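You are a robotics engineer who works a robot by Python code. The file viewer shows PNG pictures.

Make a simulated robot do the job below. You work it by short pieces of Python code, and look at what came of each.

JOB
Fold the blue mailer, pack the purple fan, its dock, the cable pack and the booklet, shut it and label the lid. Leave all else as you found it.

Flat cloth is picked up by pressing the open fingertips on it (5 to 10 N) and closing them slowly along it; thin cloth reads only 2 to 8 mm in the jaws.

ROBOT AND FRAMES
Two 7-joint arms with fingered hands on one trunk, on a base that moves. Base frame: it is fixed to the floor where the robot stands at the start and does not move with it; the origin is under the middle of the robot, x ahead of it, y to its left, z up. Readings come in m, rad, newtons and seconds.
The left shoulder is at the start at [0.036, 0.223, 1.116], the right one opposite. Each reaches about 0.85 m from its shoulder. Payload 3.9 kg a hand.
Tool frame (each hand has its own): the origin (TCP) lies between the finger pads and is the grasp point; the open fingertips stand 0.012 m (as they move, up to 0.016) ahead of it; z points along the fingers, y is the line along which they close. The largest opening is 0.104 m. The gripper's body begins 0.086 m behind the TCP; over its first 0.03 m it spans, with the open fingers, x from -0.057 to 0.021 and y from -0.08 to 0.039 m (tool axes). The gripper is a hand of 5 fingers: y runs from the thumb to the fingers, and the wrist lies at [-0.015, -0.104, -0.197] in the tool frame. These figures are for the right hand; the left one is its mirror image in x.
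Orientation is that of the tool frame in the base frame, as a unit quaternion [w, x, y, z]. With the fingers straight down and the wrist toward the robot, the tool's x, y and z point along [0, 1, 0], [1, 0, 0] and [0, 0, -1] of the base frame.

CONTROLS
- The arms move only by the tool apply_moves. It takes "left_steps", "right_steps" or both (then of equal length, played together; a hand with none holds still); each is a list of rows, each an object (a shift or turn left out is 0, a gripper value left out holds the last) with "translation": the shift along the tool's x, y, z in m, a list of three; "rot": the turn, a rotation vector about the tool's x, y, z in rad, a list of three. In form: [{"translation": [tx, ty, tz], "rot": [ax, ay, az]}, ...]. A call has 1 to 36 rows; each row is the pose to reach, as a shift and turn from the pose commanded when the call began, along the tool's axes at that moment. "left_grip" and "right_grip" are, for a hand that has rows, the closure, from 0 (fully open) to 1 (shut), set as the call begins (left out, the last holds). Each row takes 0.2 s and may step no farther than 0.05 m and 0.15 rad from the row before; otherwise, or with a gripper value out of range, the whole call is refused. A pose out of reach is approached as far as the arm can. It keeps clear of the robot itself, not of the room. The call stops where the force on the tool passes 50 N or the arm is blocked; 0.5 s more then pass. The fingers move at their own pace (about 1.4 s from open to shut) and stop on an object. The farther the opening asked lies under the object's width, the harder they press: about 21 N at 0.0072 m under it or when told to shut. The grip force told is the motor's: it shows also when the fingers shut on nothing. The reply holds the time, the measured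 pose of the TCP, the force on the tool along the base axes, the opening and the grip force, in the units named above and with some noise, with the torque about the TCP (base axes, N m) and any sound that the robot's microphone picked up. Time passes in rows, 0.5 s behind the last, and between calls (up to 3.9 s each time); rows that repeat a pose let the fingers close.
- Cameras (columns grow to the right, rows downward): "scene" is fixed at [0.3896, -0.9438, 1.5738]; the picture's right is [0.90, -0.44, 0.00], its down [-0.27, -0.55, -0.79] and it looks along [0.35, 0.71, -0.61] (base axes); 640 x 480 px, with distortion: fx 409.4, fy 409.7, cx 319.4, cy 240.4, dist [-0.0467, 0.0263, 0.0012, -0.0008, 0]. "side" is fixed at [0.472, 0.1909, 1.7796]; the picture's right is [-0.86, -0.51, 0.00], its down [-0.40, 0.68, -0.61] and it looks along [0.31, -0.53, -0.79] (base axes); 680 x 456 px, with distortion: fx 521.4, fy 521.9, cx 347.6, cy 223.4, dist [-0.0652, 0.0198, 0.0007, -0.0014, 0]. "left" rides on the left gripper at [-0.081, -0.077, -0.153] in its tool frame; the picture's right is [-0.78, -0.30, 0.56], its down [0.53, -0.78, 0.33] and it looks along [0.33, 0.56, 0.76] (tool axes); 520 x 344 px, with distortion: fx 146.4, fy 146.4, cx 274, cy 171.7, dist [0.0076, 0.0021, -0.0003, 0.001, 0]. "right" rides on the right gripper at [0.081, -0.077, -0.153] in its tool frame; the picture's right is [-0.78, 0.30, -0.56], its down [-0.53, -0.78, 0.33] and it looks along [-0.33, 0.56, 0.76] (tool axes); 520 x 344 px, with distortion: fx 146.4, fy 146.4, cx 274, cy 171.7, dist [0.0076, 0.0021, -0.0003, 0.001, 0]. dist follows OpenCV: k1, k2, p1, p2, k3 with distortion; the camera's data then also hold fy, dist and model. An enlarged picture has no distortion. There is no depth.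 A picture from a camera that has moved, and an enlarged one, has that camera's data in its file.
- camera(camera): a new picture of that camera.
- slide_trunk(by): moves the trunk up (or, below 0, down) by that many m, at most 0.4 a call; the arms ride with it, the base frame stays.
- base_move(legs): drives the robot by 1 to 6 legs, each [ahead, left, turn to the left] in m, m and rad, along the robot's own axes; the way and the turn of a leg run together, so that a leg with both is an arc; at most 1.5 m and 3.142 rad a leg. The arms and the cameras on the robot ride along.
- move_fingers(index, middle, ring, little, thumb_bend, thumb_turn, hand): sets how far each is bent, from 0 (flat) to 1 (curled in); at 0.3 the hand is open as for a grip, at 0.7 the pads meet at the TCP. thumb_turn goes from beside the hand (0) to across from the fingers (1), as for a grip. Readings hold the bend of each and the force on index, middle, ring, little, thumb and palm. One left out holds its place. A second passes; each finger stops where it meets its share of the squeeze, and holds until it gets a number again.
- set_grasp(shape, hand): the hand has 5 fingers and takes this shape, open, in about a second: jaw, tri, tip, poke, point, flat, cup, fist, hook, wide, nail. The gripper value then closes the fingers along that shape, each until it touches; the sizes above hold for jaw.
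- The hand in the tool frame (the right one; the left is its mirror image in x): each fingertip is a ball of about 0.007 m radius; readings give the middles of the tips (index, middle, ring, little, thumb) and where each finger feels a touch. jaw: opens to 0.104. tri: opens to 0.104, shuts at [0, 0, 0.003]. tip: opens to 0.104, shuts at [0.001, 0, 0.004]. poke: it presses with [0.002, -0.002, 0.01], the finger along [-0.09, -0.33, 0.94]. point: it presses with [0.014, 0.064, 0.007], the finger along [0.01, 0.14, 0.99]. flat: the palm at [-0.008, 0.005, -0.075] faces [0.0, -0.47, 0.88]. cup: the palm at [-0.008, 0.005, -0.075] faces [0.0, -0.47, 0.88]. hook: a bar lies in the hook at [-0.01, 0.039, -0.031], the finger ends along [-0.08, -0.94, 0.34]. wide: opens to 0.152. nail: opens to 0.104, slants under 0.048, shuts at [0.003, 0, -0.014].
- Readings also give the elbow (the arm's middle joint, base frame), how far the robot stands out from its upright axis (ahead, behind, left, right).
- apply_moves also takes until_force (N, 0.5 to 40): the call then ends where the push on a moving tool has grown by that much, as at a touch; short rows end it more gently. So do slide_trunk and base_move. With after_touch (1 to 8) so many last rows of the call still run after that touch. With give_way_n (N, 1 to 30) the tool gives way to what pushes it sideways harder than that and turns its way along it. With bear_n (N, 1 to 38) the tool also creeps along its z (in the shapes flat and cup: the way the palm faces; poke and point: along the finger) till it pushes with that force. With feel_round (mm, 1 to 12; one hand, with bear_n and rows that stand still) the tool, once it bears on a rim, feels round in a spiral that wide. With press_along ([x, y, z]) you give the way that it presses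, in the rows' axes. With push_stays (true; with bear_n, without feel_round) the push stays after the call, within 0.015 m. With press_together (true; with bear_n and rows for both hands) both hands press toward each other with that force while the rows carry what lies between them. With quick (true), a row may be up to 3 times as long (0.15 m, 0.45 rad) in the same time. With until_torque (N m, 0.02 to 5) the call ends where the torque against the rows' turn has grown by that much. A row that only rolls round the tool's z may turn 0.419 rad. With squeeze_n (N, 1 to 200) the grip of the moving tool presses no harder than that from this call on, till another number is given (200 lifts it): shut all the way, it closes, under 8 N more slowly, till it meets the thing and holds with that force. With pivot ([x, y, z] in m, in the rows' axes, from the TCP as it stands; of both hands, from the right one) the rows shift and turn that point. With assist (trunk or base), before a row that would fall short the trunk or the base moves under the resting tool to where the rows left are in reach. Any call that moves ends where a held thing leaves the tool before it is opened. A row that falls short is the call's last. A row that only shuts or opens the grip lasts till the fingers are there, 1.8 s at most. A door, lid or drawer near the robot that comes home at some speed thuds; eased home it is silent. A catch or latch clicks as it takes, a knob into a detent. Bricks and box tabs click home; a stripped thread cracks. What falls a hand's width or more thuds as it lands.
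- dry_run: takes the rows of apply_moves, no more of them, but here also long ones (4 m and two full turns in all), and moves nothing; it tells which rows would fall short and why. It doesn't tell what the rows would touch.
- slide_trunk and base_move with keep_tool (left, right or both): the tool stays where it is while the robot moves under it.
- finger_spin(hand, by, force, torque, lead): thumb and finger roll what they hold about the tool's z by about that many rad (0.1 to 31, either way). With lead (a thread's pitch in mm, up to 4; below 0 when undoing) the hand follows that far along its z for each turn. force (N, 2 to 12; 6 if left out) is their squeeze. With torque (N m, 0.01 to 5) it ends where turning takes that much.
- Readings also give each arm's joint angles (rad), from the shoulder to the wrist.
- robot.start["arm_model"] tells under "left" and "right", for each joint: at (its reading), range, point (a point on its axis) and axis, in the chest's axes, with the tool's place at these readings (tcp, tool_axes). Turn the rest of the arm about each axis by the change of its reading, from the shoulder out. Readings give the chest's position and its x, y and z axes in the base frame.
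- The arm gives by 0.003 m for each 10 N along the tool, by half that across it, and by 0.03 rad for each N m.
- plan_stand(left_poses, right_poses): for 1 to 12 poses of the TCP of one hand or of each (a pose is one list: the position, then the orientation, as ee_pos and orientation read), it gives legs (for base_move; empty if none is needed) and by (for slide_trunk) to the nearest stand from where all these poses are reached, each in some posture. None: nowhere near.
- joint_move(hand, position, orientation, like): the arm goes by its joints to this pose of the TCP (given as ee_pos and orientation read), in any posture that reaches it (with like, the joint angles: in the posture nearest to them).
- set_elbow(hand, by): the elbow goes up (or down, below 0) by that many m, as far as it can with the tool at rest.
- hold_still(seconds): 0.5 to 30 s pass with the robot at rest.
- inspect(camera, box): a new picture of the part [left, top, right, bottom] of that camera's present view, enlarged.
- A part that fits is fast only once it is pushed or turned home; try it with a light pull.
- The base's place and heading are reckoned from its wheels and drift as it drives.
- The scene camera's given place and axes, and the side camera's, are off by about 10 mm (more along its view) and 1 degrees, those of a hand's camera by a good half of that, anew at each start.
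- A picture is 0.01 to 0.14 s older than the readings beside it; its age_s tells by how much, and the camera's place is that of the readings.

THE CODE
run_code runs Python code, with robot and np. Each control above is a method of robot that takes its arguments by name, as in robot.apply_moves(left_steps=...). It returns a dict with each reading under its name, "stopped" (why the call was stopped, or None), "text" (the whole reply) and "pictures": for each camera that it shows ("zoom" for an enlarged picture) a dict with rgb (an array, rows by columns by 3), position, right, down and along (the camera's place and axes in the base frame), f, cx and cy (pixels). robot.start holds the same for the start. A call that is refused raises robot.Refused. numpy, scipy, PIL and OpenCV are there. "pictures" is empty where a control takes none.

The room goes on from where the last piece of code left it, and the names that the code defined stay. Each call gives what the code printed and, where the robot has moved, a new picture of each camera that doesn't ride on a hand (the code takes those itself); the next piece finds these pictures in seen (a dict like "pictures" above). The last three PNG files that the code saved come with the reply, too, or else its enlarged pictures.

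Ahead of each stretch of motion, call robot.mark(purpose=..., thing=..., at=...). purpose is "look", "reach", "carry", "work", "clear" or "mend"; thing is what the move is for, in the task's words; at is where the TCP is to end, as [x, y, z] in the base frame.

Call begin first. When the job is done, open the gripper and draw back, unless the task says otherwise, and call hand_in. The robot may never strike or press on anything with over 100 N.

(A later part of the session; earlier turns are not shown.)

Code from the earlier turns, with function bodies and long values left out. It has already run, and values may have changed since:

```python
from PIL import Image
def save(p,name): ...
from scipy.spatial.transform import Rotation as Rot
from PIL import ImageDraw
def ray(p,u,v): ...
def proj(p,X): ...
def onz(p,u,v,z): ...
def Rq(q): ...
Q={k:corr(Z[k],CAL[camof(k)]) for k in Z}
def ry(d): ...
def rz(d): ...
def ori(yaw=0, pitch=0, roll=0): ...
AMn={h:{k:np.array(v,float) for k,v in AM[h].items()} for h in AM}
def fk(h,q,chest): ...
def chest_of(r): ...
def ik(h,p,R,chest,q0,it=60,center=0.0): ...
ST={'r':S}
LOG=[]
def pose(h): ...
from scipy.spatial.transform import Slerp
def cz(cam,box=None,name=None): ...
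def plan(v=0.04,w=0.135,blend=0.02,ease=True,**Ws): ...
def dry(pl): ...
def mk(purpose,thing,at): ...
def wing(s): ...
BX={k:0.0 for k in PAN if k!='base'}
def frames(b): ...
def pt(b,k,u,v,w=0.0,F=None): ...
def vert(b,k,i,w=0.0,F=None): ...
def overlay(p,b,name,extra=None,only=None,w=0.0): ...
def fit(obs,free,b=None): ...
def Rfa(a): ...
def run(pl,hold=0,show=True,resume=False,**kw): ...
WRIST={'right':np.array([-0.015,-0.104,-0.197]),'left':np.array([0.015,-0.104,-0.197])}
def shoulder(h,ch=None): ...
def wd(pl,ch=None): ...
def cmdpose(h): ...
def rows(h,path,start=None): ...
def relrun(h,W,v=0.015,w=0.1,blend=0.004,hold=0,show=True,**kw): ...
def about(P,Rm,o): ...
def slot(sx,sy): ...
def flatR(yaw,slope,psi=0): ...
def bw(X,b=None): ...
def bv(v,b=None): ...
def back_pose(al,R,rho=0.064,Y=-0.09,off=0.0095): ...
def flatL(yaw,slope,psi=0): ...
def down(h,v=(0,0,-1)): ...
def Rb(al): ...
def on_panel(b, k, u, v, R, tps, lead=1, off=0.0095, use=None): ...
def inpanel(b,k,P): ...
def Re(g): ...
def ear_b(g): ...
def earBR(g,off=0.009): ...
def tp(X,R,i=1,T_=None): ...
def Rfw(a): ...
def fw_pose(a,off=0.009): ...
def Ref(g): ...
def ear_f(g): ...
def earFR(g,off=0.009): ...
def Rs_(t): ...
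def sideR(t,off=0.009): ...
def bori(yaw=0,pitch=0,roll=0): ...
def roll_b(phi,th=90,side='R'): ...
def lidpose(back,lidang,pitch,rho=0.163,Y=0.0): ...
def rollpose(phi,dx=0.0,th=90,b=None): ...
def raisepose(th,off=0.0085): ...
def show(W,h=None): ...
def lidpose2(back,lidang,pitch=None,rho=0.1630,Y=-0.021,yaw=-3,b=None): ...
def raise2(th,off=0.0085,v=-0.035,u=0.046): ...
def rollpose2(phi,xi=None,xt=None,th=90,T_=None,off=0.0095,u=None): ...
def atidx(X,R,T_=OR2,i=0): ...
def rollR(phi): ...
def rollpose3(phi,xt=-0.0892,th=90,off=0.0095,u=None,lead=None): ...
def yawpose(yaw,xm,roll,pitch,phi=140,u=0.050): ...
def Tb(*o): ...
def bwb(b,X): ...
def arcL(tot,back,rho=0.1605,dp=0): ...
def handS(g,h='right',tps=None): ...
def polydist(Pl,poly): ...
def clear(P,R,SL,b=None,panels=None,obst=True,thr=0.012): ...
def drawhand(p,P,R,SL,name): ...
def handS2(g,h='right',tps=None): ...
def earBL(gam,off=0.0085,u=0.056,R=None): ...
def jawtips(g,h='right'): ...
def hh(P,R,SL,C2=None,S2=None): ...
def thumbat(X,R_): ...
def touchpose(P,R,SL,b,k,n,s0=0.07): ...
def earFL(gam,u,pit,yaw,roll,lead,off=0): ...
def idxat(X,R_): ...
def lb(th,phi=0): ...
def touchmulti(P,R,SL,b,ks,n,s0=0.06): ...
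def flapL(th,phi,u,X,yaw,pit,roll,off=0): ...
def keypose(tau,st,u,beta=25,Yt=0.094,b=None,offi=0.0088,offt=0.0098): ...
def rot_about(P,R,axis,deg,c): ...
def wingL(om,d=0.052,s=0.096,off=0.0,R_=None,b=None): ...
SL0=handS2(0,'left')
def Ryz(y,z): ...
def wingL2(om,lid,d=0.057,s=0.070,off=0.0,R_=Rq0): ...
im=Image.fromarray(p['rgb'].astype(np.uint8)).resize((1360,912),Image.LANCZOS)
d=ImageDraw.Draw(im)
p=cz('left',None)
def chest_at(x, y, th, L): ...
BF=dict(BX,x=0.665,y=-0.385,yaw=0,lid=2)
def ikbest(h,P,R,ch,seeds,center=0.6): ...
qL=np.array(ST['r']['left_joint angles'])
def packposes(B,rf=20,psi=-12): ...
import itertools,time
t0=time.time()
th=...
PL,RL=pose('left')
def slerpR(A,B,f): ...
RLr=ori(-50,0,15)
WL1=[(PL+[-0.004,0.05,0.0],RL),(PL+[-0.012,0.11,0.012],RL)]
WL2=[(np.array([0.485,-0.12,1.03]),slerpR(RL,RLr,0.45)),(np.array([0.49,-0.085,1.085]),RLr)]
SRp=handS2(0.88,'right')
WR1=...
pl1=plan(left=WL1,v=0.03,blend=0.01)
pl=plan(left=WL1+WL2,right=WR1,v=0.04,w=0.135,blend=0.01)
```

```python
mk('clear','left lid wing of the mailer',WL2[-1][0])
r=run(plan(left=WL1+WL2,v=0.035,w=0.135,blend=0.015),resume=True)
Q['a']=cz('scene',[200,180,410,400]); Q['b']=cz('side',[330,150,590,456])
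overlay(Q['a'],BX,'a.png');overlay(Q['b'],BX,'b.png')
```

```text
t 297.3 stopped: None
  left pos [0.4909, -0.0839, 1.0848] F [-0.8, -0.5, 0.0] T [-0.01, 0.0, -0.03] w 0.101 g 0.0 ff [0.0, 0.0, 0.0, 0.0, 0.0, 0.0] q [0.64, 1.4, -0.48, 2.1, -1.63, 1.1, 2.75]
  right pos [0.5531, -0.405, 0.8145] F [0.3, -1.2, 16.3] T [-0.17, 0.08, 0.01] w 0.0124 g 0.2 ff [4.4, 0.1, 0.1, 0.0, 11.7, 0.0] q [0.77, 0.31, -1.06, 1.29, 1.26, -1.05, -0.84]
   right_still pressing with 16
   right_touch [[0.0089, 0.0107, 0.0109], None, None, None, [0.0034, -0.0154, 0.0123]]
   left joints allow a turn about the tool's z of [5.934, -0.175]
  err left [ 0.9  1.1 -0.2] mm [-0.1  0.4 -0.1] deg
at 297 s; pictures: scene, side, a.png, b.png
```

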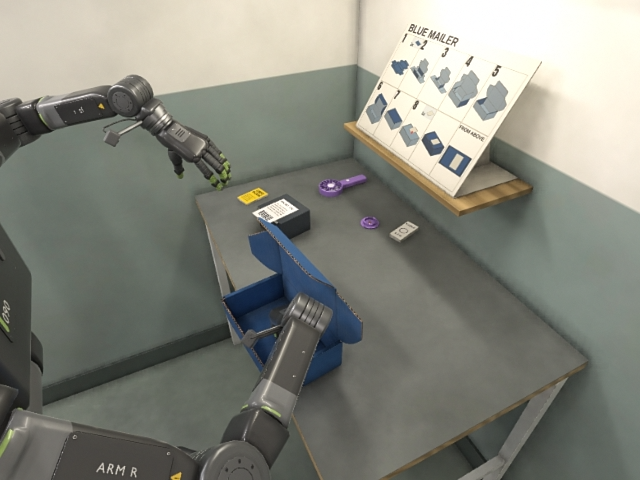

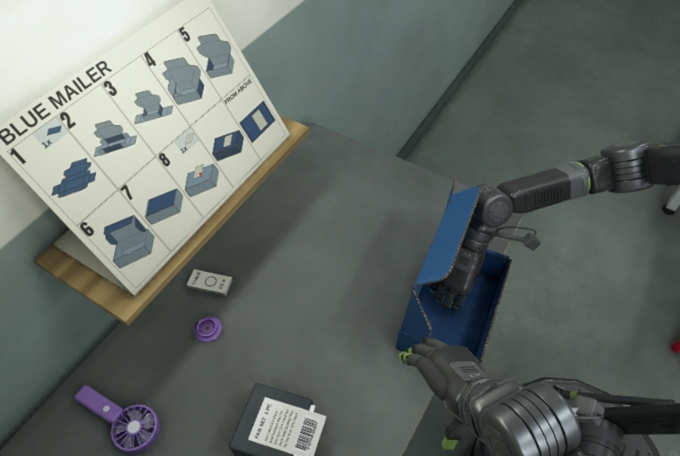

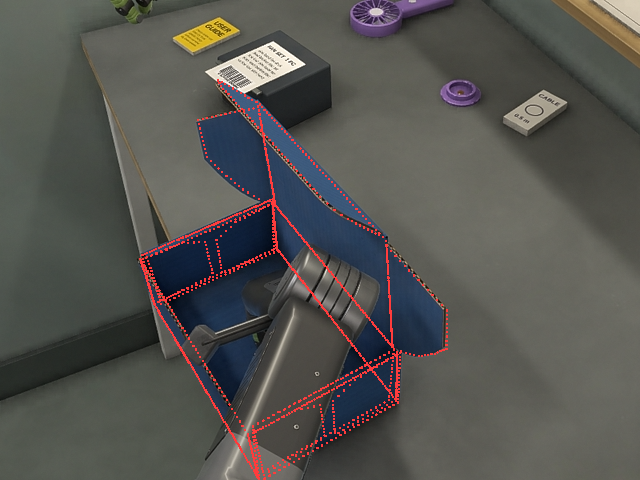

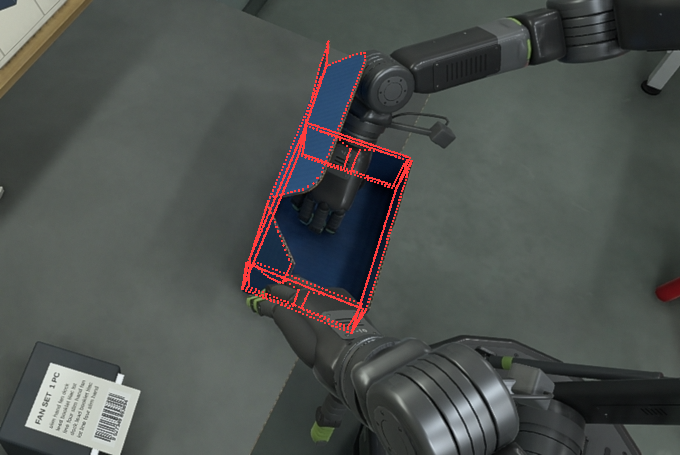

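```python
WR1=[(bw([-0.008,-0.024,0.026]),bori(78,2)),(bw([-0.006,-0.003,0.028]),bori(40,10)),(bw([0.012,0.022,0.029]),bori(-2,19)),(bw([0.030,0.027,0.029]),bori(-4,20))]
Pend=np.array([0.690,WR1[-1][0][1]-0.004,WR1[-1][0][2]])
mk('carry','blue mailer (slide it fully onto the table)',Pend)
r=run(plan(right=WR1,v=0.03,w=0.135,blend=0.01),resume=True)
print(clear(*pose('right'),SRp,BX,thr=0.02))
if not r['stopped']:
    Pend[2]=0.8018+0.024
    r=run(plan(right=[(Pend,ori(0,20))],v=0.014),resume=True)
Q['a']=cz('scene',[200,180,410,400]); Q['b']=cz('side',[290,150,550,456])
b1=dict(BX,x=0.65,y=-0.372,yaw=0)
overlay(Q['a'],b1,'a.png');overlay(Q['b'],b1,'b.png')
```

```text
STOP stopped in row 3 (right hand): the held thing left the tool; the commanded pose is now the measured one
t 301.3 stopped: None
  left pos [0.492, -0.0843, 1.0841] F [-0.3, 0.0, 0.5] T [-0.02, -0.01, -0.03] w 0.101 g 0.1 ff [0.0, 0.0, 0.0, 0.1, 0.0, 0.1] q [0.64, 1.39, -0.48, 2.1, -1.63, 1.1, 2.76]
  right pos [0.5822, -0.3482, 0.8316] F [-0.5, -0.3, -0.5] T [-0.01, 0.03, 0.03] w 0.0125 g 0.0 ff [0.0, 0.1, 0.0, 0.1, 0.1, 0.0] q [0.31, -0.06, -0.86, 1.48, -0.61, -1.11, 1.03]
   right joints allow a turn about the tool's z of [0.175, -3.316]
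  err right [0.  0.3 0.8] mm [ 0.3 -0.1  0.1] deg
[('base', 'thumb', 12), ('back', 'f1', 13), ('lid', 'f1', 13), ('table', 'thumb', 16)]
t 304.7 stopped: None
  left pos [0.4924, -0.0843, 1.084] F [0.1, 0.1, -0.7] T [0.03, -0.02, 0.0] w 0.101 g 0.1 ff [0.0, 0.0, 0.0, 0.0, 0.0, 0.1] q [0.64, 1.39, -0.48, 2.1, -1.63, 1.1, 2.76]
  right pos [0.6917, -0.3537, 0.8246] F [-0.4, -0.1, -0.8] T [0.01, 0.0, 0.0] w 0.0127 g 0.0 ff [0.1, 0.0, 0.1, 0.1, 0.0, 0.0] q [0.74, -0.04, -1.14, 1.03, -0.31, -1.01, 1.34]
   right joints allow a turn about the tool's z of [0.524, -1.047]
  err right [ 1.7 -1.2 -1.2] mm [-0.1 -0.3  0.1] deg
at 305 s; pictures: scene, side, a.png, b.png
```

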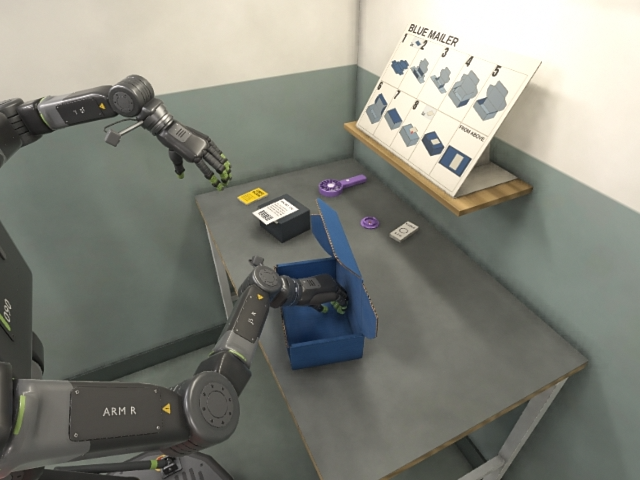

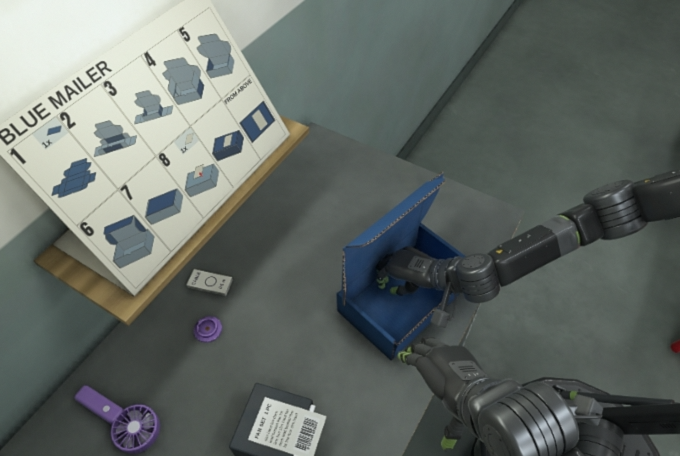

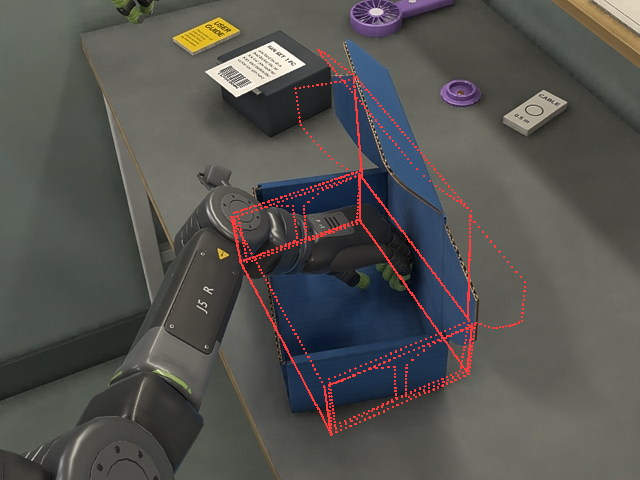

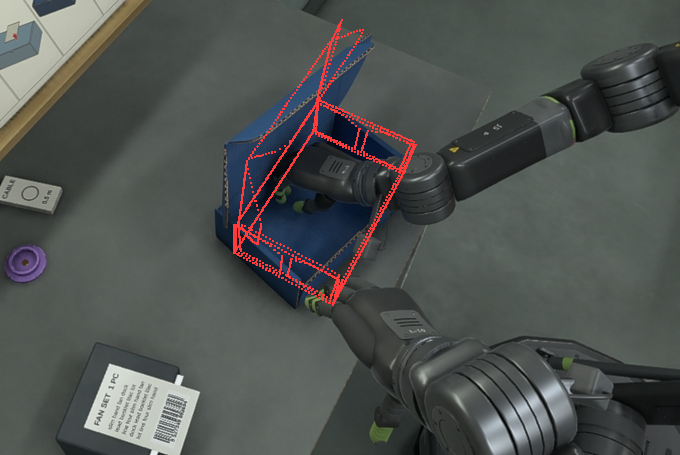

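```python
b1=dict(BX,x=0.65,y=-0.372,yaw=-17)
b1=fit([('a','front',(0.0,0.1255),292,412),('a','front',(0.078,0.1255),286,355),('a','back',(0.078,-0.1255),447,342),('a','back',(0,-0.1255),447,396),('a','front',(0.078,-0.1255),256,187),('b','back',(0.078,0.1255),216,206),('b','front',(0,-0.1255),297,307)],['x','y','yaw'],b1)
Q['a']=cz('scene',[250,190,410,380]); Q['b']=cz('side',[320,165,500,375])
overlay(Q['a'],b1,'a.png');overlay(Q['b'],b1,'b.png')
```

```text
{'x': 0.6563, 'y': -0.36, 'yaw': -16.0} res mm [ 0.1  1.5 -2.6 10.4  0.9 -1.4 -2.7 -7.3  2.2 -0.3  0.8  0.1 -3.7 -0.6]
at 305 s; pictures: a.png, b.png
```

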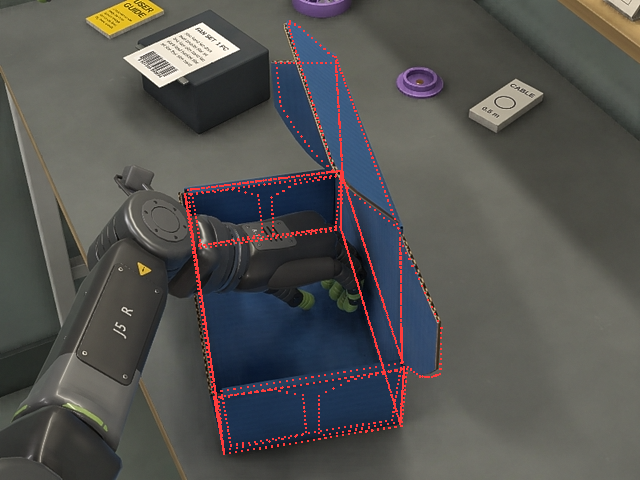

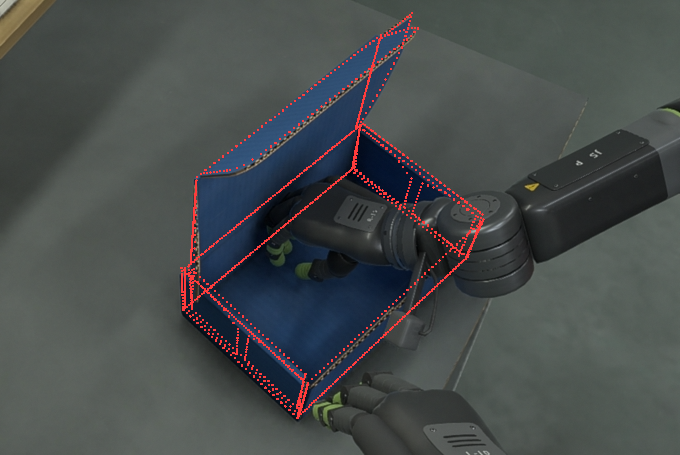

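```python
BX.update(x=b1['x'],y=b1['y'],yaw=b1['yaw'],front=85,lid=3)
def mir(h): return 1 if h=='left' else -1
def lidaxes(b):
    F=frames(b)['lid'];return F[:3,0],-F[:3,2],bv([0,1,0],b)   # u, outer normal, Y
def cradleR(h,b,beta=37,tilt=0):
    u,n,Y=lidaxes(b);Y=Y*mir(h);be=np.radians(beta)
    z=-np.sin(be)*n-np.cos(be)*Y;y=np.cos(be)*n-np.sin(be)*Y
    z=z*np.cos(np.radians(tilt))-u*np.sin(np.radians(tilt))
    return np.c_[np.cross(y,z),y,z]
def cradle(h,b,om=98,d=0.048,s=0.10,g=0.42,beta=37,tilt=0):
    k='wL' if h=='left' else 'wR';bb=dict(b);bb[k]=om;R=cradleR(h,bb,beta,tilt)
    return on_panel(bb,k,d,-s*mir(h),R,jawtips(g,h),lead=4,use=[4],off=0.0095)
for h in('left','right'):
    for lam in(3,30,56):
        bb=dict(BX,lid=lam,wL=98,wR=98);P,R=cradle(h,bb);print(h,lam,P.round(3),(P+R@WRIST[h]).round(3),clear(P,R,handS2(0.42,h),bb,thr=0.015))
def poses_all(B):
    y0=B['yaw'];L={'fanP':([1.012,0.152,0.812],ori(-87.6,0,20)),'fanB':(bw([0.015,0.008,0.013],B),ori(y0-20,0,20)),
    'dockP':([0.971,-0.0795,0.815],ori(-10,0,0)),'dockB':(bw([-0.028,0.06,0.016],B),ori(y0-30,0,0)),
    'cabP':([1.038,-0.168,0.812],ori(17,10,0)),'cabB':(bw([0.0,-0.052,0.037],B),ori(y0-40,10,0)),
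    'bookP':([0.691,0.231,0.812],ori(15.5,0,0)),'bookB':(bw([0.0,-0.04,0.048],B),ori(y0-40,0,0)),
    'cr0':cradle('left',dict(B,lid=3)),'cr56':cradle('left',dict(B,lid=56))}
    Rr={'w0':(bw([0.04,-0.17,0.15],B),Ryz([1,0,0],[0,1,0])),'w1':(bw([-0.03,-0.145,0.15],B),Ryz([.866,.5,0],[-.5,.866,0])),'cr0':cradle('right',dict(B,lid=3)),'cr56':cradle('right',dict(B,lid=56)),
    'tuck':(bw([-0.04,0,0.13],B),ori(y0,18)),'home':(bw([-0.08,0,0.09],B),ori(y0,10))}
    return {'left':L,'right':Rr}
seeds={'left':[np.array([0.64,0.66,-0.68,1.37,-1.02,1.64,0.42]),np.array([1.05,0.2,-0.77,1.66,0.11,-1.5,0.0])],'right':[np.array([0.74,0.3,-1.14,1.03,-0.31,-1.01,1.34]),np.array([0.64,0.66,-0.68,1.37,1.02,1.2,0.0])]}
PA=poses_all(BX)
for x,y,th,L in [(0.24,-0.16,-30,0.0),(0.26,-0.19,-25,0.0)]:
    ch=chest_at(x,y,th,L);print((x,y,th,L))
    for h in PA:
        for k,(P,R) in PA[h].items():
            o=[ikbest(h,np.array(P),R,ch,[s]) for s in seeds[h]]
            print(' ',h,k,'wd %.2f'%np.linalg.norm(P+R@WRIST[h]-shoulder(h,ch)),*['%.2f %s'%(sc,q.round(1)) for sc,q in o])
```

```text
left 3 [ 0.734 -0.281  0.978] [ 0.83  -0.079  0.966] [('lid', 'f1', 2), ('wL', 'thumb', 0)]
left 30 [ 0.694 -0.269  0.957] [ 0.791 -0.068  0.963] [('lid', 'f1', 2), ('wL', 'thumb', 0)]
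left 56 [ 0.667 -0.262  0.921] [ 0.759 -0.059  0.942] [('eFL', 'thumb', 7), ('lid', 'f1', 2), ('wL', 'thumb', 0), ('oL', 'thumb', 5), ('sL', 'thumb', 3), ('iL', 'thumb', 3)]
right 3 [ 0.681 -0.469  0.978] [ 0.655 -0.69   0.966] [('lid', 'f1', 2), ('wR', 'thumb', 0)]
right 30 [ 0.64  -0.457  0.957] [ 0.616 -0.679  0.963] [('lid', 'f1', 2), ('wR', 'thumb', 0)]
right 56 [ 0.614 -0.449  0.921] [ 0.584 -0.67   0.942] [('eFR', 'thumb', 7), ('lid', 'f1', 2), ('wR', 'thumb', 0), ('oR', 'thumb', 5), ('sR', 'thumb', 3), ('iR', 'thumb', 3)]
(0.24, -0.16, -30, 0.0)
  left fanP wd 0.63 0.32 [ 1.2  1.  -1.   0.4 -1.1  1.3  1.1] 0.31 [ 1.1  1.  -0.3  0.3  1.5 -1.4 -2. ]
  left fanB wd 0.41 0.39 [ 1.6  0.3 -1.8  1.9  0.7 -1.6  1.5] 0.19 [ 0.5 -0.1 -0.6  1.9 -0.4 -1.8  0.2]
  left dockP wd 0.50 0.97 [ 1.2  1.  -1.2  1.4  0.9 -1.   0.8] 0.82 [ 0.9  0.9 -0.7  1.4  0.7 -1.2  0.7]
  left dockB wd 0.32 0.30 [ 1.2  0.7 -1.5  2.2  0.6 -1.4  1.2] 0.30 [ 1.2  0.7 -1.4  2.2  0.6 -1.4  1.2]
  left cabP wd 0.57 0.56 [ 1.6  0.6 -1.9  1.  -2.3  1.1 -1.6] 0.71 [ 1.   0.3 -0.4  1.  -0.2 -1.3  0.9]
  left cabB wd 0.38 -5.84 [ 0.4 -0.1 -0.3  2.  -2.9  1.5  3. ] 0.52 [ 1.1  0.4 -1.3  2.   0.4 -1.3  1. ]
  left bookP wd 0.30 0.25 [ 1.3  2.2 -1.9  2.3 -2.5  0.7 -1.8] 0.25 [-0.5  0.4  1.1  2.3  0.7 -1.5  0.3]
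  left bookB wd 0.39 -6.22 [ 0.5 -0.1 -0.3  1.9 -2.9  1.7  3. ] 0.58 [ 1.4  0.5 -1.5  1.9  0.8 -1.3  1. ]
  left cr0 wd 0.48 0.48 [ 1.5  1.  -1.9  1.5  0.3  0.9  2.5] 0.68 [ 0.6  0.4 -0.   1.5  1.9 -1.3  0.4]
  left cr56 wd 0.42 0.70 [ 1.   1.1 -1.3  1.8 -0.   0.7  1.8] 0.70 [ 0.3  0.4  0.   1.8  1.9 -1.3 -0.5]
  right w0 wd 0.50 0.74 [ 0.6  0.3 -0.   1.4  1.8 -1.2  0.4] 0.57 [ 1.5  0.9 -1.9  1.4  0.5  0.7  2.4]
  right w1 wd 0.54 0.43 [ 0.7  0.4 -0.3  1.2  2.1 -1.6  0.2] 0.36 [ 1.5  0.8 -1.9  1.2  0.2  1.3  2.6]
  right cr0 wd 0.61 0.29 [ 1.1  0.2 -0.4  0.7  2.  -1.7 -0. ] 0.25 [ 1.5  0.4 -1.8  0.7  0.2  1.5  2.7]
  right cr56 wd 0.55 0.72 [ 1.3  0.6 -1.5  1.2 -0.2  1.3  1.9] 0.72 [ 1.3  0.6 -1.5  1.2 -0.2  1.3  1.9]
  right tuck wd 0.30 0.25 [ 1.6  0.4 -1.7  2.3  0.5 -1.6  1.7] 0.00 [ 0.5 -0.2 -0.7  2.3  2.9  1.8 -2.8]
  right home wd 0.29 0.20 [ 1.6  0.4 -1.7  2.3  0.6 -1.6  1.8] 0.00 [ 0.4 -0.1 -0.7  2.3  2.9  1.9 -2.8]
(0.26, -0.19, -25, 0.0)
  left fanP wd 0.63 0.17 [ 1.3  0.9 -1.1  0.2 -1.1  1.4  1. ] 0.18 [ 1.2  0.9 -0.4  0.2  1.4 -1.4 -2.1]
  left fanB wd 0.39 -15.97 [ 0.5  0.1 -0.3  2.  -2.9  1.7  3. ] 0.18 [ 0.5 -0.1 -0.7  1.9 -0.5 -1.8  0.2]
  left dockP wd 0.50 0.97 [ 1.2  1.  -1.2  1.5  0.9 -1.   0.8] 0.83 [ 0.9  0.9 -0.7  1.5  0.7 -1.2  0.7]
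  left dockB wd 0.30 -5.56 [ 0.2 -0.  -0.2  2.3 -2.9  1.8  3. ] 0.24 [ 1.2  0.7 -1.4  2.3  0.6 -1.4  1.2]
  left cabP wd 0.56 0.53 [ 1.6  0.6 -1.9  1.1 -2.3  1.1 -1.5] 0.69 [ 1.   0.3 -0.4  1.1 -0.1 -1.3  0.9]
  left cabB wd 0.36 -5.46 [ 0.4 -0.1 -0.4  2.  -2.9  1.5  3. ] 0.45 [ 1.1  0.4 -1.3  2.1  0.4 -1.3  1. ]
  left bookP wd 0.31 0.28 [ 1.3  2.2 -1.8  2.2 -2.5  0.7 -1.9] 0.28 [-0.5  0.5  1.1  2.2  0.7 -1.5  0.3]
  left bookB wd 0.38 -5.84 [ 0.5 -0.1 -0.3  2.  -2.9  1.8  3. ] 0.52 [ 1.4  0.4 -1.5  2.   0.8 -1.3  1.1]
  left cr0 wd 0.47 0.48 [ 1.6  1.  -1.9  1.6  0.3  0.9  2.5] 0.67 [ 0.6  0.4 -0.1  1.6  1.9 -1.3  0.4]
  left cr56 wd 0.41 0.67 [ 1.   1.1 -1.3  1.8 -0.1  0.7  1.8] 0.67 [ 0.3  0.5 -0.   1.8  1.9 -1.3 -0.5]
  right w0 wd 0.45 0.79 [ 0.4  0.4  0.1  1.7  1.8 -1.1  0.5] 0.67 [ 1.4  1.1 -1.8  1.7  0.5  0.6  2.3]
  right w1 wd 0.49 0.50 [ 0.5  0.5 -0.1  1.5  2.1 -1.5  0.3] 0.40 [ 1.5  1.  -1.9  1.5  0.2  1.1  2.6]
  right cr0 wd 0.56 0.42 [ 0.9  0.3 -0.3  1.1  2.1 -1.6  0.2] 0.35 [ 1.6  0.6 -1.9  1.1  0.2  1.3  2.7]
  right cr56 wd 0.50 0.88 [ 1.2  0.8 -1.4  1.5 -0.2  1.1  1.9] 0.88 [ 1.2  0.8 -1.4  1.5 -0.2  1.1  1.9]
  right tuck wd 0.28 0.14 [ 1.8  0.3 -1.8  2.4  0.6 -1.7  1.9] 0.09 [ 0.5 -0.1 -0.8  2.4  2.8  1.9 -2.7]
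  right home wd 0.26 0.11 [ 1.7  0.3 -1.8  2.4  0.7 -1.7  2. ] 0.04 [ 0.3 -0.1 -0.8  2.4  2.7  2.  -2.8]
at 305 s; pictures: none, as the robot has not moved
```

```python
import linecache
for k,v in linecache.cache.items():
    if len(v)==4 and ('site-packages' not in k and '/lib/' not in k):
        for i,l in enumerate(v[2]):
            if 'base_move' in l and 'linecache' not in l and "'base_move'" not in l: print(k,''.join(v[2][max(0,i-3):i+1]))
last=None
for l in LOG:
    b=l['robot x, y, heading']
    if last is None or np.abs(np.array(b)-last).max()>0.01: print(l['t'],b);last=np.array(b)
print(ST['r']['left_elbow'],ST['r']['right_elbow'],ST['r']['stands out'])
```

```text
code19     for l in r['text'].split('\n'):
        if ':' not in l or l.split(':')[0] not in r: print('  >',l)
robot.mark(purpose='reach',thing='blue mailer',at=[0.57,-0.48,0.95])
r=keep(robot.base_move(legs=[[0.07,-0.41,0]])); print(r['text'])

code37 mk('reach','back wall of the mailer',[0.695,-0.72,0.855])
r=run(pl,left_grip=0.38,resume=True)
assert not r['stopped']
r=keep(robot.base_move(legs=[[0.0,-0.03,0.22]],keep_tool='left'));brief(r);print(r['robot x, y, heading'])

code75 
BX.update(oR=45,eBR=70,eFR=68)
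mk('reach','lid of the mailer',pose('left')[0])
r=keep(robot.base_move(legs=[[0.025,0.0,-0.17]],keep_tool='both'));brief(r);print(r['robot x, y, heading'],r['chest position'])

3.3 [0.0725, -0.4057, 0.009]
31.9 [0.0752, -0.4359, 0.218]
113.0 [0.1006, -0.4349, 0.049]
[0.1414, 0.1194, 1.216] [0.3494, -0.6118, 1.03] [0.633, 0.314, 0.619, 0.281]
at 305 s; pictures: none, as the robot has not moved
```

```python
def legto(x,y,th):
    b=ST['r']['robot x, y, heading'];ph=np.radians(th)-b[2];D=np.array([x-b[0],y-b[1],0])
    v=rz(-np.degrees(b[2]+ph/2))@D*((ph/2)/np.sin(ph/2) if abs(ph)>1e-6 else 1);return [float(v[0]),float(v[1]),float(ph)]
def base_along(leg,f):
    b=ST['r']['robot x, y, heading'];ph=leg[2]*f;k=np.sin(ph/2)/(ph/2) if abs(ph)>1e-6 else 1
    return np.array([b[0],b[1],0])+rz(np.degrees(b[2]+ph/2))@np.array([leg[0],leg[1],0])*f*k,np.degrees(b[2]+ph)
def ride(P,R,leg,f):
    b0,t0=base_along(leg,0);b1_,t1=base_along(leg,f);Z=rz(t1-t0);return b1_+Z@(P-b0),Z@R
def unride(P,R,leg):
    b0,t0=base_along(leg,0);b1_,t1=base_along(leg,1);Z=rz(t0-t1);return b0+Z@(P-b1_),Z@R
leg=legto(0.27,-0.14,-33);print(leg)
Rw=Ryz([1,0,0],[0,1,-0.35])
Pwait,Rwait=unride(bw([0.035,-0.255,0.16+0.14]),Rw,leg);print(Pwait)
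PR,RR=pose('right');print(bwb(BX,PR) if False else (PR-bw([0,0,0]))@rz(BX['yaw']))
WR=[(PR+bv([-0.012,0,0.04]),RR),(PR+bv([-0.04,-0.01,0.12]),RR),(bw([-0.05,-0.10,0.225]),slerpR(RR,Rwait,0.45)),(Pwait,Rwait)]
pl=plan(right=WR,v=0.04,blend=0.025);dry(pl);wd(pl)
for P,R in pl['right']: print(np.round(P,3),clear(P,R,SRp,BX,thr=0.03))
for f in np.linspace(0,1,6):
    o=[]
    for h,(P,R),S_ in(('left',pose('left'),SL0),('right',(Pwait,Rwait),SRp)):
        P,R=ride(P,R,leg,f);o+=[P.round(3),clear(P,R,S_,BX,thr=0.05)]
        if f==1: o+=['low',clear(P-[0,0,0.14],R,S_,BX,thr=0.05)]
    print(round(f,1),*o,'elbow',ride(np.array(ST['r']['left_elbow']),np.eye(3),leg,f)[0].round(2),base_along(leg,f)[0].round(2))
```

```text
[0.08861947447194116, 0.33422792709630456, -0.6269586531581288]
[ 0.6623 -0.6142  1.1018]
[0.0323 0.0158 0.0228]
15 rows: every row is in reach
right fingertips at the last pose, as now bent (base frame): [[0.672, -0.605, 1.108], [0.673, -0.61, 1.092], [0.678, -0.618, 1.077], [0.685, -0.633, 1.068], [0.647, -0.617, 1.103]]
right wrist dist [0.56 0.54 0.51 0.48 0.44 0.41 0.39 0.37 0.38 0.4  0.43 0.46 0.5  0.53 0.55]
[ 0.687 -0.353  0.841] [('base', 'thumb', 22), ('back', 'f2', 11), ('lid', 'f2', 10), ('table', 'thumb', 26)]
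[ 0.677 -0.351  0.872] [('back', 'f2', 26), ('lid', 'f2', 18)]
[ 0.664 -0.352  0.908] [('lid', 'f2', 28)]
[ 0.648 -0.359  0.943] []
[ 0.631 -0.377  0.967] [('tuck', 'palm', 25)]
[ 0.617 -0.396  0.984] [('tuck', 'palm', 18)]
[ 0.602 -0.415  1.002] [('tuck', 'palm', 15)]
[ 0.591 -0.435  1.018] [('tuck', 'palm', 22)]
[ 0.591 -0.459  1.033] [('tuck', 'f0', 15)]
[ 0.602 -0.488  1.047] [('tuck', 'f0', 19)]
[ 0.616 -0.517  1.059] []
[ 0.63  -0.546  1.072] []
[ 0.644 -0.576  1.085] []
[ 0.656 -0.601  1.096] []
[ 0.662 -0.614  1.102] []
0.0 [ 0.492 -0.084  1.084] [] [ 0.662 -0.614  1.102] [] elbow [0.14 0.12 1.22] [ 0.1  -0.43  0.  ]
0.2 [ 0.552 -0.069  1.084] [] [ 0.654 -0.616  1.102] [] elbow [0.23 0.18 1.22] [ 0.12 -0.37  0.  ]
0.4 [ 0.612 -0.062  1.084] [] [ 0.645 -0.618  1.102] [] elbow [0.32 0.22 1.22] [ 0.15 -0.3   0.  ]
0.6 [ 0.673 -0.063  1.084] [] [ 0.637 -0.618  1.102] [] elbow [0.42 0.26 1.22] [ 0.18 -0.24  0.  ]
0.8 [ 0.734 -0.071  1.084] [] [ 0.628 -0.617  1.102] [] elbow [0.52 0.28 1.22] [ 0.22 -0.19  0.  ]
1.0 [ 0.793 -0.086  1.084] [] low [] [ 0.62  -0.615  1.102] [] low [] elbow [0.63 0.28 1.22] [ 0.27 -0.14  0.  ]
at 305 s; pictures: scene, side
```

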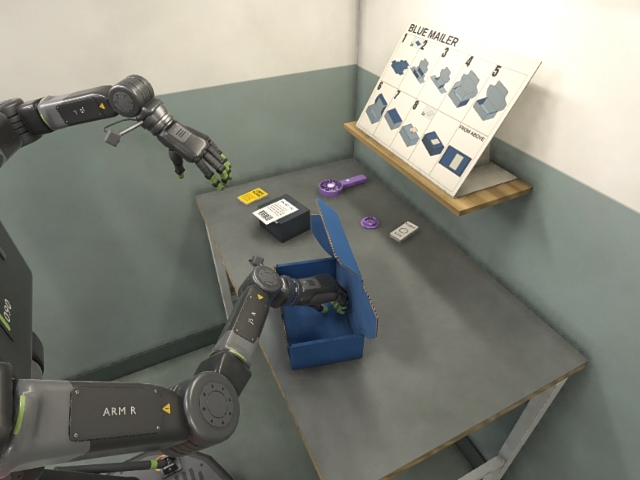

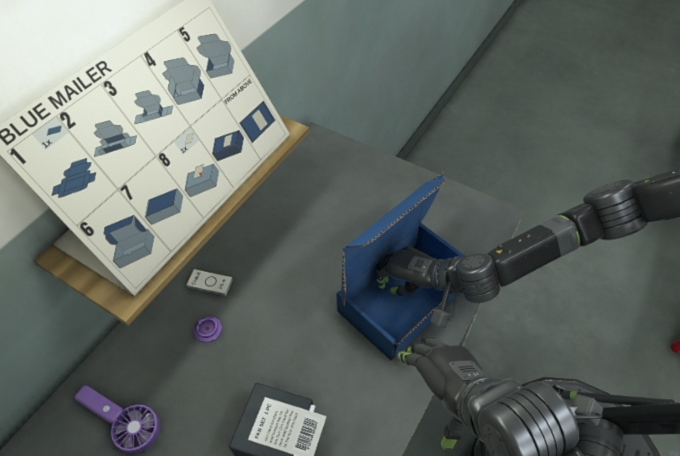

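```python
ch0=chest_of(ST['r']);chP=chest_at(0.27,-0.14,-33,0)
print(fk('left',np.array(ST['r']['left_joint angles']),ch0)[2].round(3))
for tgt in ([0.793,-0.086,0.944],[0.85,0.0,0.95],[0.88,0.06,0.94]):
  for yaw in(-86,-70):
    P,R=unride(np.array(tgt)+[0,0,0.14],ori(yaw,0,18),leg)
    for sd in ([0.8,0.6,-0.3,1.5,1.4,-1.5,-1.6],[0.9,0.8,-0.8,1.5,1.2,-1.2,-1.0]):
        q,e=ik('left',P,R,ch0,sd,it=70,center=0.3);el=fk('left',q,ch0)[2][3]
        print(tgt,yaw,P.round(3),q.round(2),round(e,4),'elbow max y',max(ride(el,np.eye(3),leg,f)[0][1] for f in np.linspace(0,1,6)).round(3),el.round(2))
for k,(P,R) in PA['left'].items():
    sc,q=ikbest('left',np.array(P),R,chP,[seeds['left'][1]]);print(k,round(sc,2),q.round(2),fk('left',q,chP)[2][3].round(2))
```

```text
[[ 0.105 -0.273  1.261]
 [ 0.101 -0.203  1.261]
 [ 0.107 -0.106  1.246]
 [ 0.14   0.119  1.215]
 [ 0.23   0.085  1.235]
 [ 0.399 -0.025  1.279]
 [ 0.428 -0.043  1.237]]
[0.793, -0.086, 0.944] -86 [ 0.492 -0.084  1.084] [ 0.5   1.36 -0.33  2.15  1.42 -1.12 -0.36] 0.0 elbow max y 0.285 [0.14 0.12 1.2 ]
[0.793, -0.086, 0.944] -86 [ 0.492 -0.084  1.084] [ 0.68  1.43 -0.55  2.15  1.45 -1.04 -0.35] 0.0 elbow max y 0.29 [0.13 0.12 1.22]
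[0.793, -0.086, 0.944] -70 [ 0.492 -0.084  1.084] [ 0.64  1.35 -0.48  2.24  1.17 -1.2   0.05] 0.0 elbow max y 0.279 [0.15 0.12 1.2 ]
[0.793, -0.086, 0.944] -70 [ 0.492 -0.084  1.084] [ 0.78  1.4  -0.66  2.24  1.18 -1.14  0.08] 0.0 elbow max y 0.283 [0.15 0.12 1.22]
[0.85, 0.0, 0.95] -86 [0.488 0.019 1.09 ] [-0.06  1.35  0.32  1.92  1.61 -1.19 -0.75] 0.0 elbow max y 0.308 [0.1  0.12 1.19]
[0.85, 0.0, 0.95] -86 [0.488 0.019 1.09 ] [ 0.64  1.66 -0.63  1.92  1.84 -0.88 -0.8 ] 0.0 elbow max y 0.32 [0.09 0.12 1.28]
[0.85, 0.0, 0.95] -70 [0.488 0.019 1.09 ] [-0.12  1.36  0.35  2.03  1.37 -1.17 -0.35] 0.0 elbow max y 0.31 [0.1  0.12 1.19]
[0.85, 0.0, 0.95] -70 [0.488 0.019 1.09 ] [ 0.54  1.69 -0.54  2.03  1.54 -0.83 -0.3 ] 0.0 elbow max y 0.321 [0.08 0.12 1.29]
[0.88, 0.06, 0.94] -86 [0.477 0.085 1.08 ] [-0.16  1.28  0.49  1.75  1.65 -1.29 -0.98] 0.0 elbow max y 0.31 [0.09 0.11 1.17]
[0.88, 0.06, 0.94] -86 [0.477 0.085 1.08 ] [ 0.9   1.7  -0.93  1.75  2.02 -0.91 -1.09] 0.0 elbow max y 0.328 [0.07 0.12 1.28]
[0.88, 0.06, 0.94] -70 [0.477 0.085 1.08 ] [-0.22  1.25  0.54  1.88  1.42 -1.25 -0.61] 0.0 elbow max y 0.312 [0.08 0.11 1.16]
[0.88, 0.06, 0.94] -70 [0.477 0.085 1.08 ] [ 0.74  1.76 -0.82  1.88  1.76 -0.76 -0.63] 0.0 elbow max y 0.331 [0.06 0.12 1.3 ]
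fanP 0.68 [ 0.55  1.12 -0.05  0.88  1.64 -1.33 -1.73] [0.65 0.23 1.  ]
fanB 0.17 [ 0.46 -0.19 -0.65  1.87 -0.56 -1.84  0.24] [ 0.49 -0.1   0.82]
dockP 0.8 [ 0.83  1.04 -0.74  1.61  0.71 -1.21  0.85] [0.68 0.19 0.99]
dockB 0.25 [ 1.23  0.68 -1.49  2.26  0.56 -1.48  1.34] [0.73 0.06 1.  ]
cabP 0.61 [ 0.86  0.27 -0.18  1.19 -0.3  -1.4   0.87] [ 0.67 -0.03  0.9 ]
cabB 0.48 [ 1.11  0.41 -1.32  2.03  0.39 -1.4   1.08] [ 0.71 -0.02  0.96]
bookP 0.13 [-0.57  0.25  1.18  2.39  0.66 -1.5   0.26] [0.32 0.21 0.86]
bookB 0.55 [ 1.4   0.43 -1.51  1.97  0.74 -1.35  1.18] [ 0.74 -0.03  1.04]
cr0 0.75 [ 0.45  0.44 -0.    1.7   1.86 -1.25  0.43] [0.6  0.08 0.84]
cr56 0.57 [ 0.2   0.44  0.03  1.95  1.85 -1.18 -0.49] [0.54 0.12 0.82]
at 305 s; pictures: none, as the robot has not moved
```

```python
for tgt,Ro in (([0.82,-0.06,0.97],ori(-75,0,40)),([0.84,-0.03,0.97],ori(-75,0,45)),([0.84,-0.03,0.97],ori(-70,15,45))):
    P,R=unride(np.array(tgt)+[0,0,0.14],Ro,leg)
    for sd in ([0.2,0.7,0.0,1.9,1.3,-1.4,-0.8],[0.2,0.4,0.1,1.9,1.2,-1.6,-1.0]):
        q,e=ik('left',P,R,ch0,sd,it=70,center=0.1);el=fk('left',q,ch0)[2][3]
        print(tgt,P.round(3),q.round(2),round(e,4),'elbow max y',max(ride(el,np.eye(3),leg,f)[0][1] for f in np.linspace(0,1,6)).round(3),el.round(2),ride(el,np.eye(3),leg,1)[0].round(2))
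```

```text
[0.82, -0.06, 0.97] [ 0.499 -0.047  1.11 ] [ 0.21  1.25 -0.01  2.36  0.86 -1.27 -0.19] 0.0 elbow max y 0.285 [0.13 0.11 1.16] [0.61 0.28 1.16]
[0.82, -0.06, 0.97] [ 0.499 -0.047  1.11 ] [ 0.22  1.13  0.05  2.36  0.84 -1.37 -0.28] 0.0 elbow max y 0.268 [0.14 0.09 1.13] [0.61 0.27 1.13]
[0.84, -0.03, 0.97] [ 0.498 -0.011  1.11 ] [-0.03  1.16  0.27  2.34  0.82 -1.24 -0.37] 0.0 elbow max y 0.292 [0.1  0.1  1.13] [0.58 0.29 1.13]
[0.84, -0.03, 0.97] [ 0.498 -0.011  1.11 ] [ 0.04  1.03  0.27  2.34  0.8  -1.34 -0.47] 0.0 elbow max y 0.27 [0.11 0.08 1.1 ] [0.58 0.27 1.1 ]
[0.84, -0.03, 0.97] [ 0.498 -0.011  1.11 ] [-0.16  0.9   0.5   2.33  0.93 -1.12 -0.66] 0.0 elbow max y 0.274 [0.07 0.06 1.06] [0.54 0.27 1.06]
[0.84, -0.03, 0.97] [ 0.498 -0.011  1.11 ] [-0.06  0.78  0.5   2.33  0.92 -1.23 -0.75] 0.0 elbow max y 0.243 [0.09 0.03 1.03] [0.54 0.24 1.03]
at 305 s; pictures: none, as the robot has not moved
```

```python
p=cz('scene',[300,40,420,190],'a.png')
ps=cz('scene',None)
for xw in(1.14,1.15,1.16):
    dv=ray(ps,358,65);dv=dv[1] if isinstance(dv,tuple) else dv;print(xw,(ps['position']+dv*(xw-ps['position'][0])/dv[0]).round(3))
print(onz(ps,43,404,0.0),onz(ps,225,335,0.0))
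leg=legto(0.275,-0.165,-33);chP=chest_at(0.275,-0.165,-33,0);print(leg)
for tgt,Ro in (([0.84,-0.07,0.97],ori(-75,0,25)),([0.84,-0.07,0.97],ori(-72,5,35))):
    P,R=unride(np.array(tgt)+[0,0,0.14],Ro,leg)
    for sd in ([0.2,0.7,0.0,1.9,1.3,-1.4,-0.8],[0.2,0.4,0.1,1.9,1.2,-1.6,-1.0]):
        q,e=ik('left',P,R,ch0,sd,it=70,center=0.1);el=fk('left',q,ch0)[2][3]
        print(tgt,P.round(3),q.round(2),round(e,4),'elbow max y',max(ride(el,np.eye(3),leg,f)[0][1] for f in np.linspace(0,1,6)).round(3),el.round(2),ride(el,np.eye(3),leg,1)[0].round(2),clear(np.array(tgt)+[0,0,.14],Ro,SL0,BX,thr=0.08))
for k,(P,R) in PA['left'].items():
    sc,q=ikbest('left',np.array(P),R,chP,[seeds['left'][1]]);print(k,round(sc,2),q.round(2),fk('left',q,chP)[2][3].round(2))
```

```text
1.14 [1.14  0.311 1.162]
1.15 [1.15  0.328 1.157]
1.16 [1.16  0.344 1.151]
[-0.2775  0.3552  0.    ] [0.5061 0.367  0.    ]
[0.10012259348931193, 0.31100304789548067, -0.6269586531581288]
[0.84, -0.07, 0.97] [ 0.502 -0.026  1.11 ] [ 0.27  1.32  0.01  2.15  1.24 -1.23 -0.29] 0.0 elbow max y 0.265 [0.13 0.12 1.19] [0.62 0.27 1.19] [('shelf', 'f2', 61), ('board', 'f3', 78)]
[0.84, -0.07, 0.97] [ 0.502 -0.026  1.11 ] [ 0.28  1.24  0.05  2.15  1.21 -1.31 -0.32] 0.0 elbow max y 0.255 [0.13 0.11 1.16] [0.62 0.26 1.16] [('shelf', 'f2', 61), ('board', 'f3', 78)]
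[0.84, -0.07, 0.97] [ 0.502 -0.026  1.11 ] [ 0.04  1.18  0.24  2.28  1.   -1.22 -0.31] 0.0 elbow max y 0.264 [0.11 0.1  1.14] [0.6  0.26 1.14] [('shelf', 'f2', 68)]
[0.84, -0.07, 0.97] [ 0.502 -0.026  1.11 ] [ 0.1   1.08  0.24  2.28  0.97 -1.31 -0.38] 0.0 elbow max y 0.246 [0.12 0.09 1.11] [0.6  0.25 1.11] [('shelf', 'f2', 68)]
fanP 0.65 [ 0.53  1.14 -0.01  0.83  1.65 -1.36 -1.79] [0.65 0.21 1.  ]
fanB 0.18 [ 0.38 -0.2  -0.61  1.97 -0.61 -1.83  0.16] [ 0.48 -0.12  0.81]
dockP 0.83 [ 0.74  1.1  -0.67  1.65  0.74 -1.18  0.84] [0.68 0.19 1.  ]
dockB 0.17 [ 1.18  0.75 -1.47  2.34  0.53 -1.49  1.34] [0.73 0.06 1.  ]
cabP 0.6 [ 0.8   0.29 -0.1   1.28 -0.31 -1.41  0.81] [ 0.66 -0.04  0.89]
cabB 0.39 [ 1.07  0.47 -1.31  2.12  0.37 -1.42  1.09] [ 0.71 -0.02  0.95]
bookP 0.18 [-0.57  0.24  1.26  2.33  0.72 -1.49  0.18] [0.32 0.19 0.86]
bookB 0.45 [ 1.4   0.49 -1.52  2.06  0.73 -1.36  1.21] [ 0.74 -0.04  1.04]
cr0 0.73 [ 0.39  0.47  0.05  1.74  1.9  -1.28  0.43] [0.6  0.07 0.84]
cr56 0.53 [ 0.13  0.46  0.1   1.98  1.89 -1.21 -0.5 ] [0.54 0.11 0.82]
at 305 s; pictures: a.png
```

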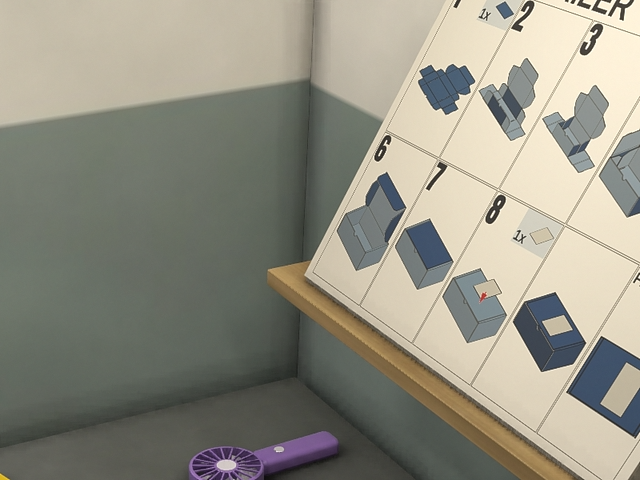

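```python
def simpath(h,path,q0,ch,center=0.0):
    q=np.array(q0,float);out=[]
    for P,R in path:
        q,e=ik(h,P,R,ch,q,it=25 if center==0 else 22,center=center);out.append((q.copy(),e,fk(h,q,ch)[2]))
    return out
def lp(l,h): return np.array(l[h+'_ee_pos']),Rq(l[h+'_orientation'])
res=[]
for i in range(1,len(LOG)):
    a,b=LOG[i-1],LOG[i]
    if a['robot x, y, heading'][0]-b['robot x, y, heading'][0]>0.004 or abs(a['chest position'][2]-b['chest position'][2])>0.02: continue
    for h in('left','right'):
        qa,qb=np.array(a[h+'_joint angles']),np.array(b[h+'_joint angles'])
        if np.abs(qa-qb).max()<0.7: continue
        (Pa,Ra),(Pb,Rb)=lp(a,h),lp(b,h);path=[(Pa+(Pb-Pa)*f,slerpR(Ra,Rb,f)) for f in np.linspace(0,1,15)]
        o=simpath(h,path,qa,chest_of(b))[-1]
        print(b['t'],h,'q',qb.round(1),'elbow',np.round(a[h+'_elbow'],2),'->',np.round(b[h+'_elbow'],2),'pred err',(o[2][3]-b[h+'_elbow']).round(2),round(o[1],3))
```

```text
7.7 right q [ 0.7  0.6 -1.9  2.  -1.2 -1.4  1.9] elbow [ 0.11 -0.91  1.29] -> [ 0.27 -0.8   0.88] pred err [-0.13 -0.   -0.04] 0.0
22.2 right q [ 1.1  0.6 -1.5  2.2 -0.  -1.4  1.4] elbow [ 0.28 -0.82  0.91] -> [ 0.35 -0.8   0.96] pred err [0.   0.   0.01] 0.0
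24.0 right q [ 0.8  0.6 -1.8  2.2 -0.9 -1.5  1.7] elbow [ 0.35 -0.8   0.96] -> [ 0.28 -0.8   0.89] pred err [-0. -0.  0.] 0.0
29.5 right q [ 1.   0.9 -0.5  0.9 -1.3  1.5  1.8] elbow [ 0.28 -0.8   0.89] -> [ 0.29 -0.88  1.  ] pred err [ 0.   -0.02  0.07] 0.0
49.5 right q [ 0.9  0.6 -0.5  0.9 -1.3  1.2  0.7] elbow [ 0.42 -0.77  0.95] -> [ 0.42 -0.76  0.94] pred err [-0.  0.  0.] 0.0
63.7 right q [ 0.6  0.7 -0.2  1.5 -1.1  1.2 -0.2] elbow [ 0.42 -0.76  0.94] -> [ 0.34 -0.82  0.9 ] pred err [-0.  0. -0.] 0.0
77.6 right q [ 0.4  0.9 -0.3  1.7 -1.3  0.9  0.3] elbow [ 0.42 -0.79  0.97] -> [ 0.29 -0.86  0.91] pred err [-0. -0.  0.] 0.0
81.2 right q [-0.6  0.3  0.3  2.1 -0.9  0.8 -0.5] elbow [ 0.29 -0.86  0.91] -> [-0.   -0.77  0.86] pred err [-0.  0. -0.] 0.0
89.2 right q [ 0.2  1.4 -0.7  2.2 -0.7 -0.   0.8] elbow [-0.   -0.77  0.86] -> [ 0.25 -0.95  1.04] pred err [-0.01  0.   -0.  ] 0.0
95.6 right q [ 0.3  1.1 -0.3  1.8 -1.1  0.9  0.4] elbow [ 0.25 -0.95  1.03] -> [ 0.27 -0.91  0.96] pred err [ 0.01 -0.01  0.03] 0.0
100.0 right q [-0.7  0.4  0.   2.2 -0.8 -0.   1. ] elbow [ 0.27 -0.91  0.96] -> [-0.03 -0.8   0.9 ] pred err [ 0.  0. -0.] 0.0
104.9 right q [-1.   1.8  0.5  1.8 -0.3  0.6  1.3] elbow [ 0.01 -0.87  0.93] -> [ 0.32 -0.93  1.15] pred err [-0.06 -0.01 -0.12] 0.0
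107.2 right q [-1.   1.   0.7  2.2 -1.6  0.3  2.2] elbow [ 0.32 -0.93  1.15] -> [ 0.08 -0.95  1.02] pred err [ 0.01 -0.01  0.03] 0.0
127.1 left q [ 1.2  0.  -0.9  0.9  0.6 -1.5  0.7] elbow [ 0.3  -0.08  1.03] -> [ 0.41 -0.21  1.17] pred err [-0.   -0.01 -0.01] 0.0
137.0 left q [ 1.1  0.2 -1.1  1.8  0.4 -1.8  1.2] elbow [ 0.42 -0.21  1.16] -> [ 0.39 -0.13  1.12] pred err [-0.01 -0.02 -0.02] 0.0
147.3 right q [-0.3  0.7 -0.5  2.1 -1.1 -0.3  2.1] elbow [ 0.05 -0.82  0.98] -> [ 0.06 -0.86  1.01] pred err [-0.01  0.01 -0.  ] 0.0
194.6 right q [ 0.4  0.1 -1.   1.7 -0.2 -1.7  0.6] elbow [ 0.14 -0.75  0.95] -> [ 0.27 -0.66  0.97] pred err [-0.01  0.01 -0.  ] 0.0
198.3 right q [ 0.7  0.6 -1.   1.6  1.3 -1.1 -0.7] elbow [ 0.27 -0.66  0.97] -> [ 0.32 -0.82  1.06] pred err [-0.01  0.02 -0.02] 0.0
230.0 left q [ 1.3 -0.  -0.9  0.7  0.7 -1.5  0.5] elbow [ 0.38 -0.12  1.11] -> [ 0.42 -0.22  1.19] pred err [ 0. -0.  0.] 0.0
234.4 left q [ 0.3  0.7 -0.5  1.6  0.8 -0.6  0.7] elbow [ 0.42 -0.22  1.19] -> [0.17 0.01 1.03] pred err [0.01 0.01 0.01] 0.0
245.6 left q [ 0.2  0.4 -0.5  2.   0.2 -1.5  1.2] elbow [-0.01  0.    1.03] -> [ 0.17 -0.1   0.96] pred err [-0.01 -0.02 -0.01] 0.0
249.3 left q [-0.2  0.3 -0.   0.9 -0.2  1.1  0.6] elbow [ 0.17 -0.1   0.96] -> [ 0.06 -0.13  0.95] pred err [ 0.01 -0.06 -0.01] 0.0
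253.6 left q [ 0.6  0.7 -0.7  1.1 -0.7  1.3  1.4] elbow [ 0.06 -0.13  0.95] -> [0.24 0.01 1.06] pred err [ 0.  0. -0.] 0.0
256.7 left q [ 0.9  0.7 -1.1  1.4 -1.5  1.   2. ] elbow [0.24 0.01 1.06] -> [0.29 0.   1.09] pred err [0. 0. 0.] 0.0
273.4 left q [ 1.   0.4 -0.9  0.6 -0.5  1.3  2.4] elbow [0.26 0.03 1.1 ] -> [ 0.36 -0.07  1.1 ] pred err [-0. -0. -0.] 0.0
277.7 left q [ 0.7  0.6 -0.6  1.1 -0.7  1.3  0.8] elbow [ 0.36 -0.07  1.1 ] -> [ 0.29 -0.04  1.05] pred err [-0. -0. -0.] 0.0
297.3 left q [ 0.6  1.4 -0.5  2.1 -1.6  1.1  2.8] elbow [ 0.26 -0.01  1.06] -> [0.14 0.12 1.22] pred err [-0.  0.  0.] 0.0
301.3 right q [ 0.3 -0.1 -0.9  1.5 -0.6 -1.1  1. ] elbow [ 0.35 -0.74  1.04] -> [ 0.23 -0.62  0.95] pred err [-0.03  0.03 -0.  ] 0.0
at 305 s; pictures: none, as the robot has not moved
```

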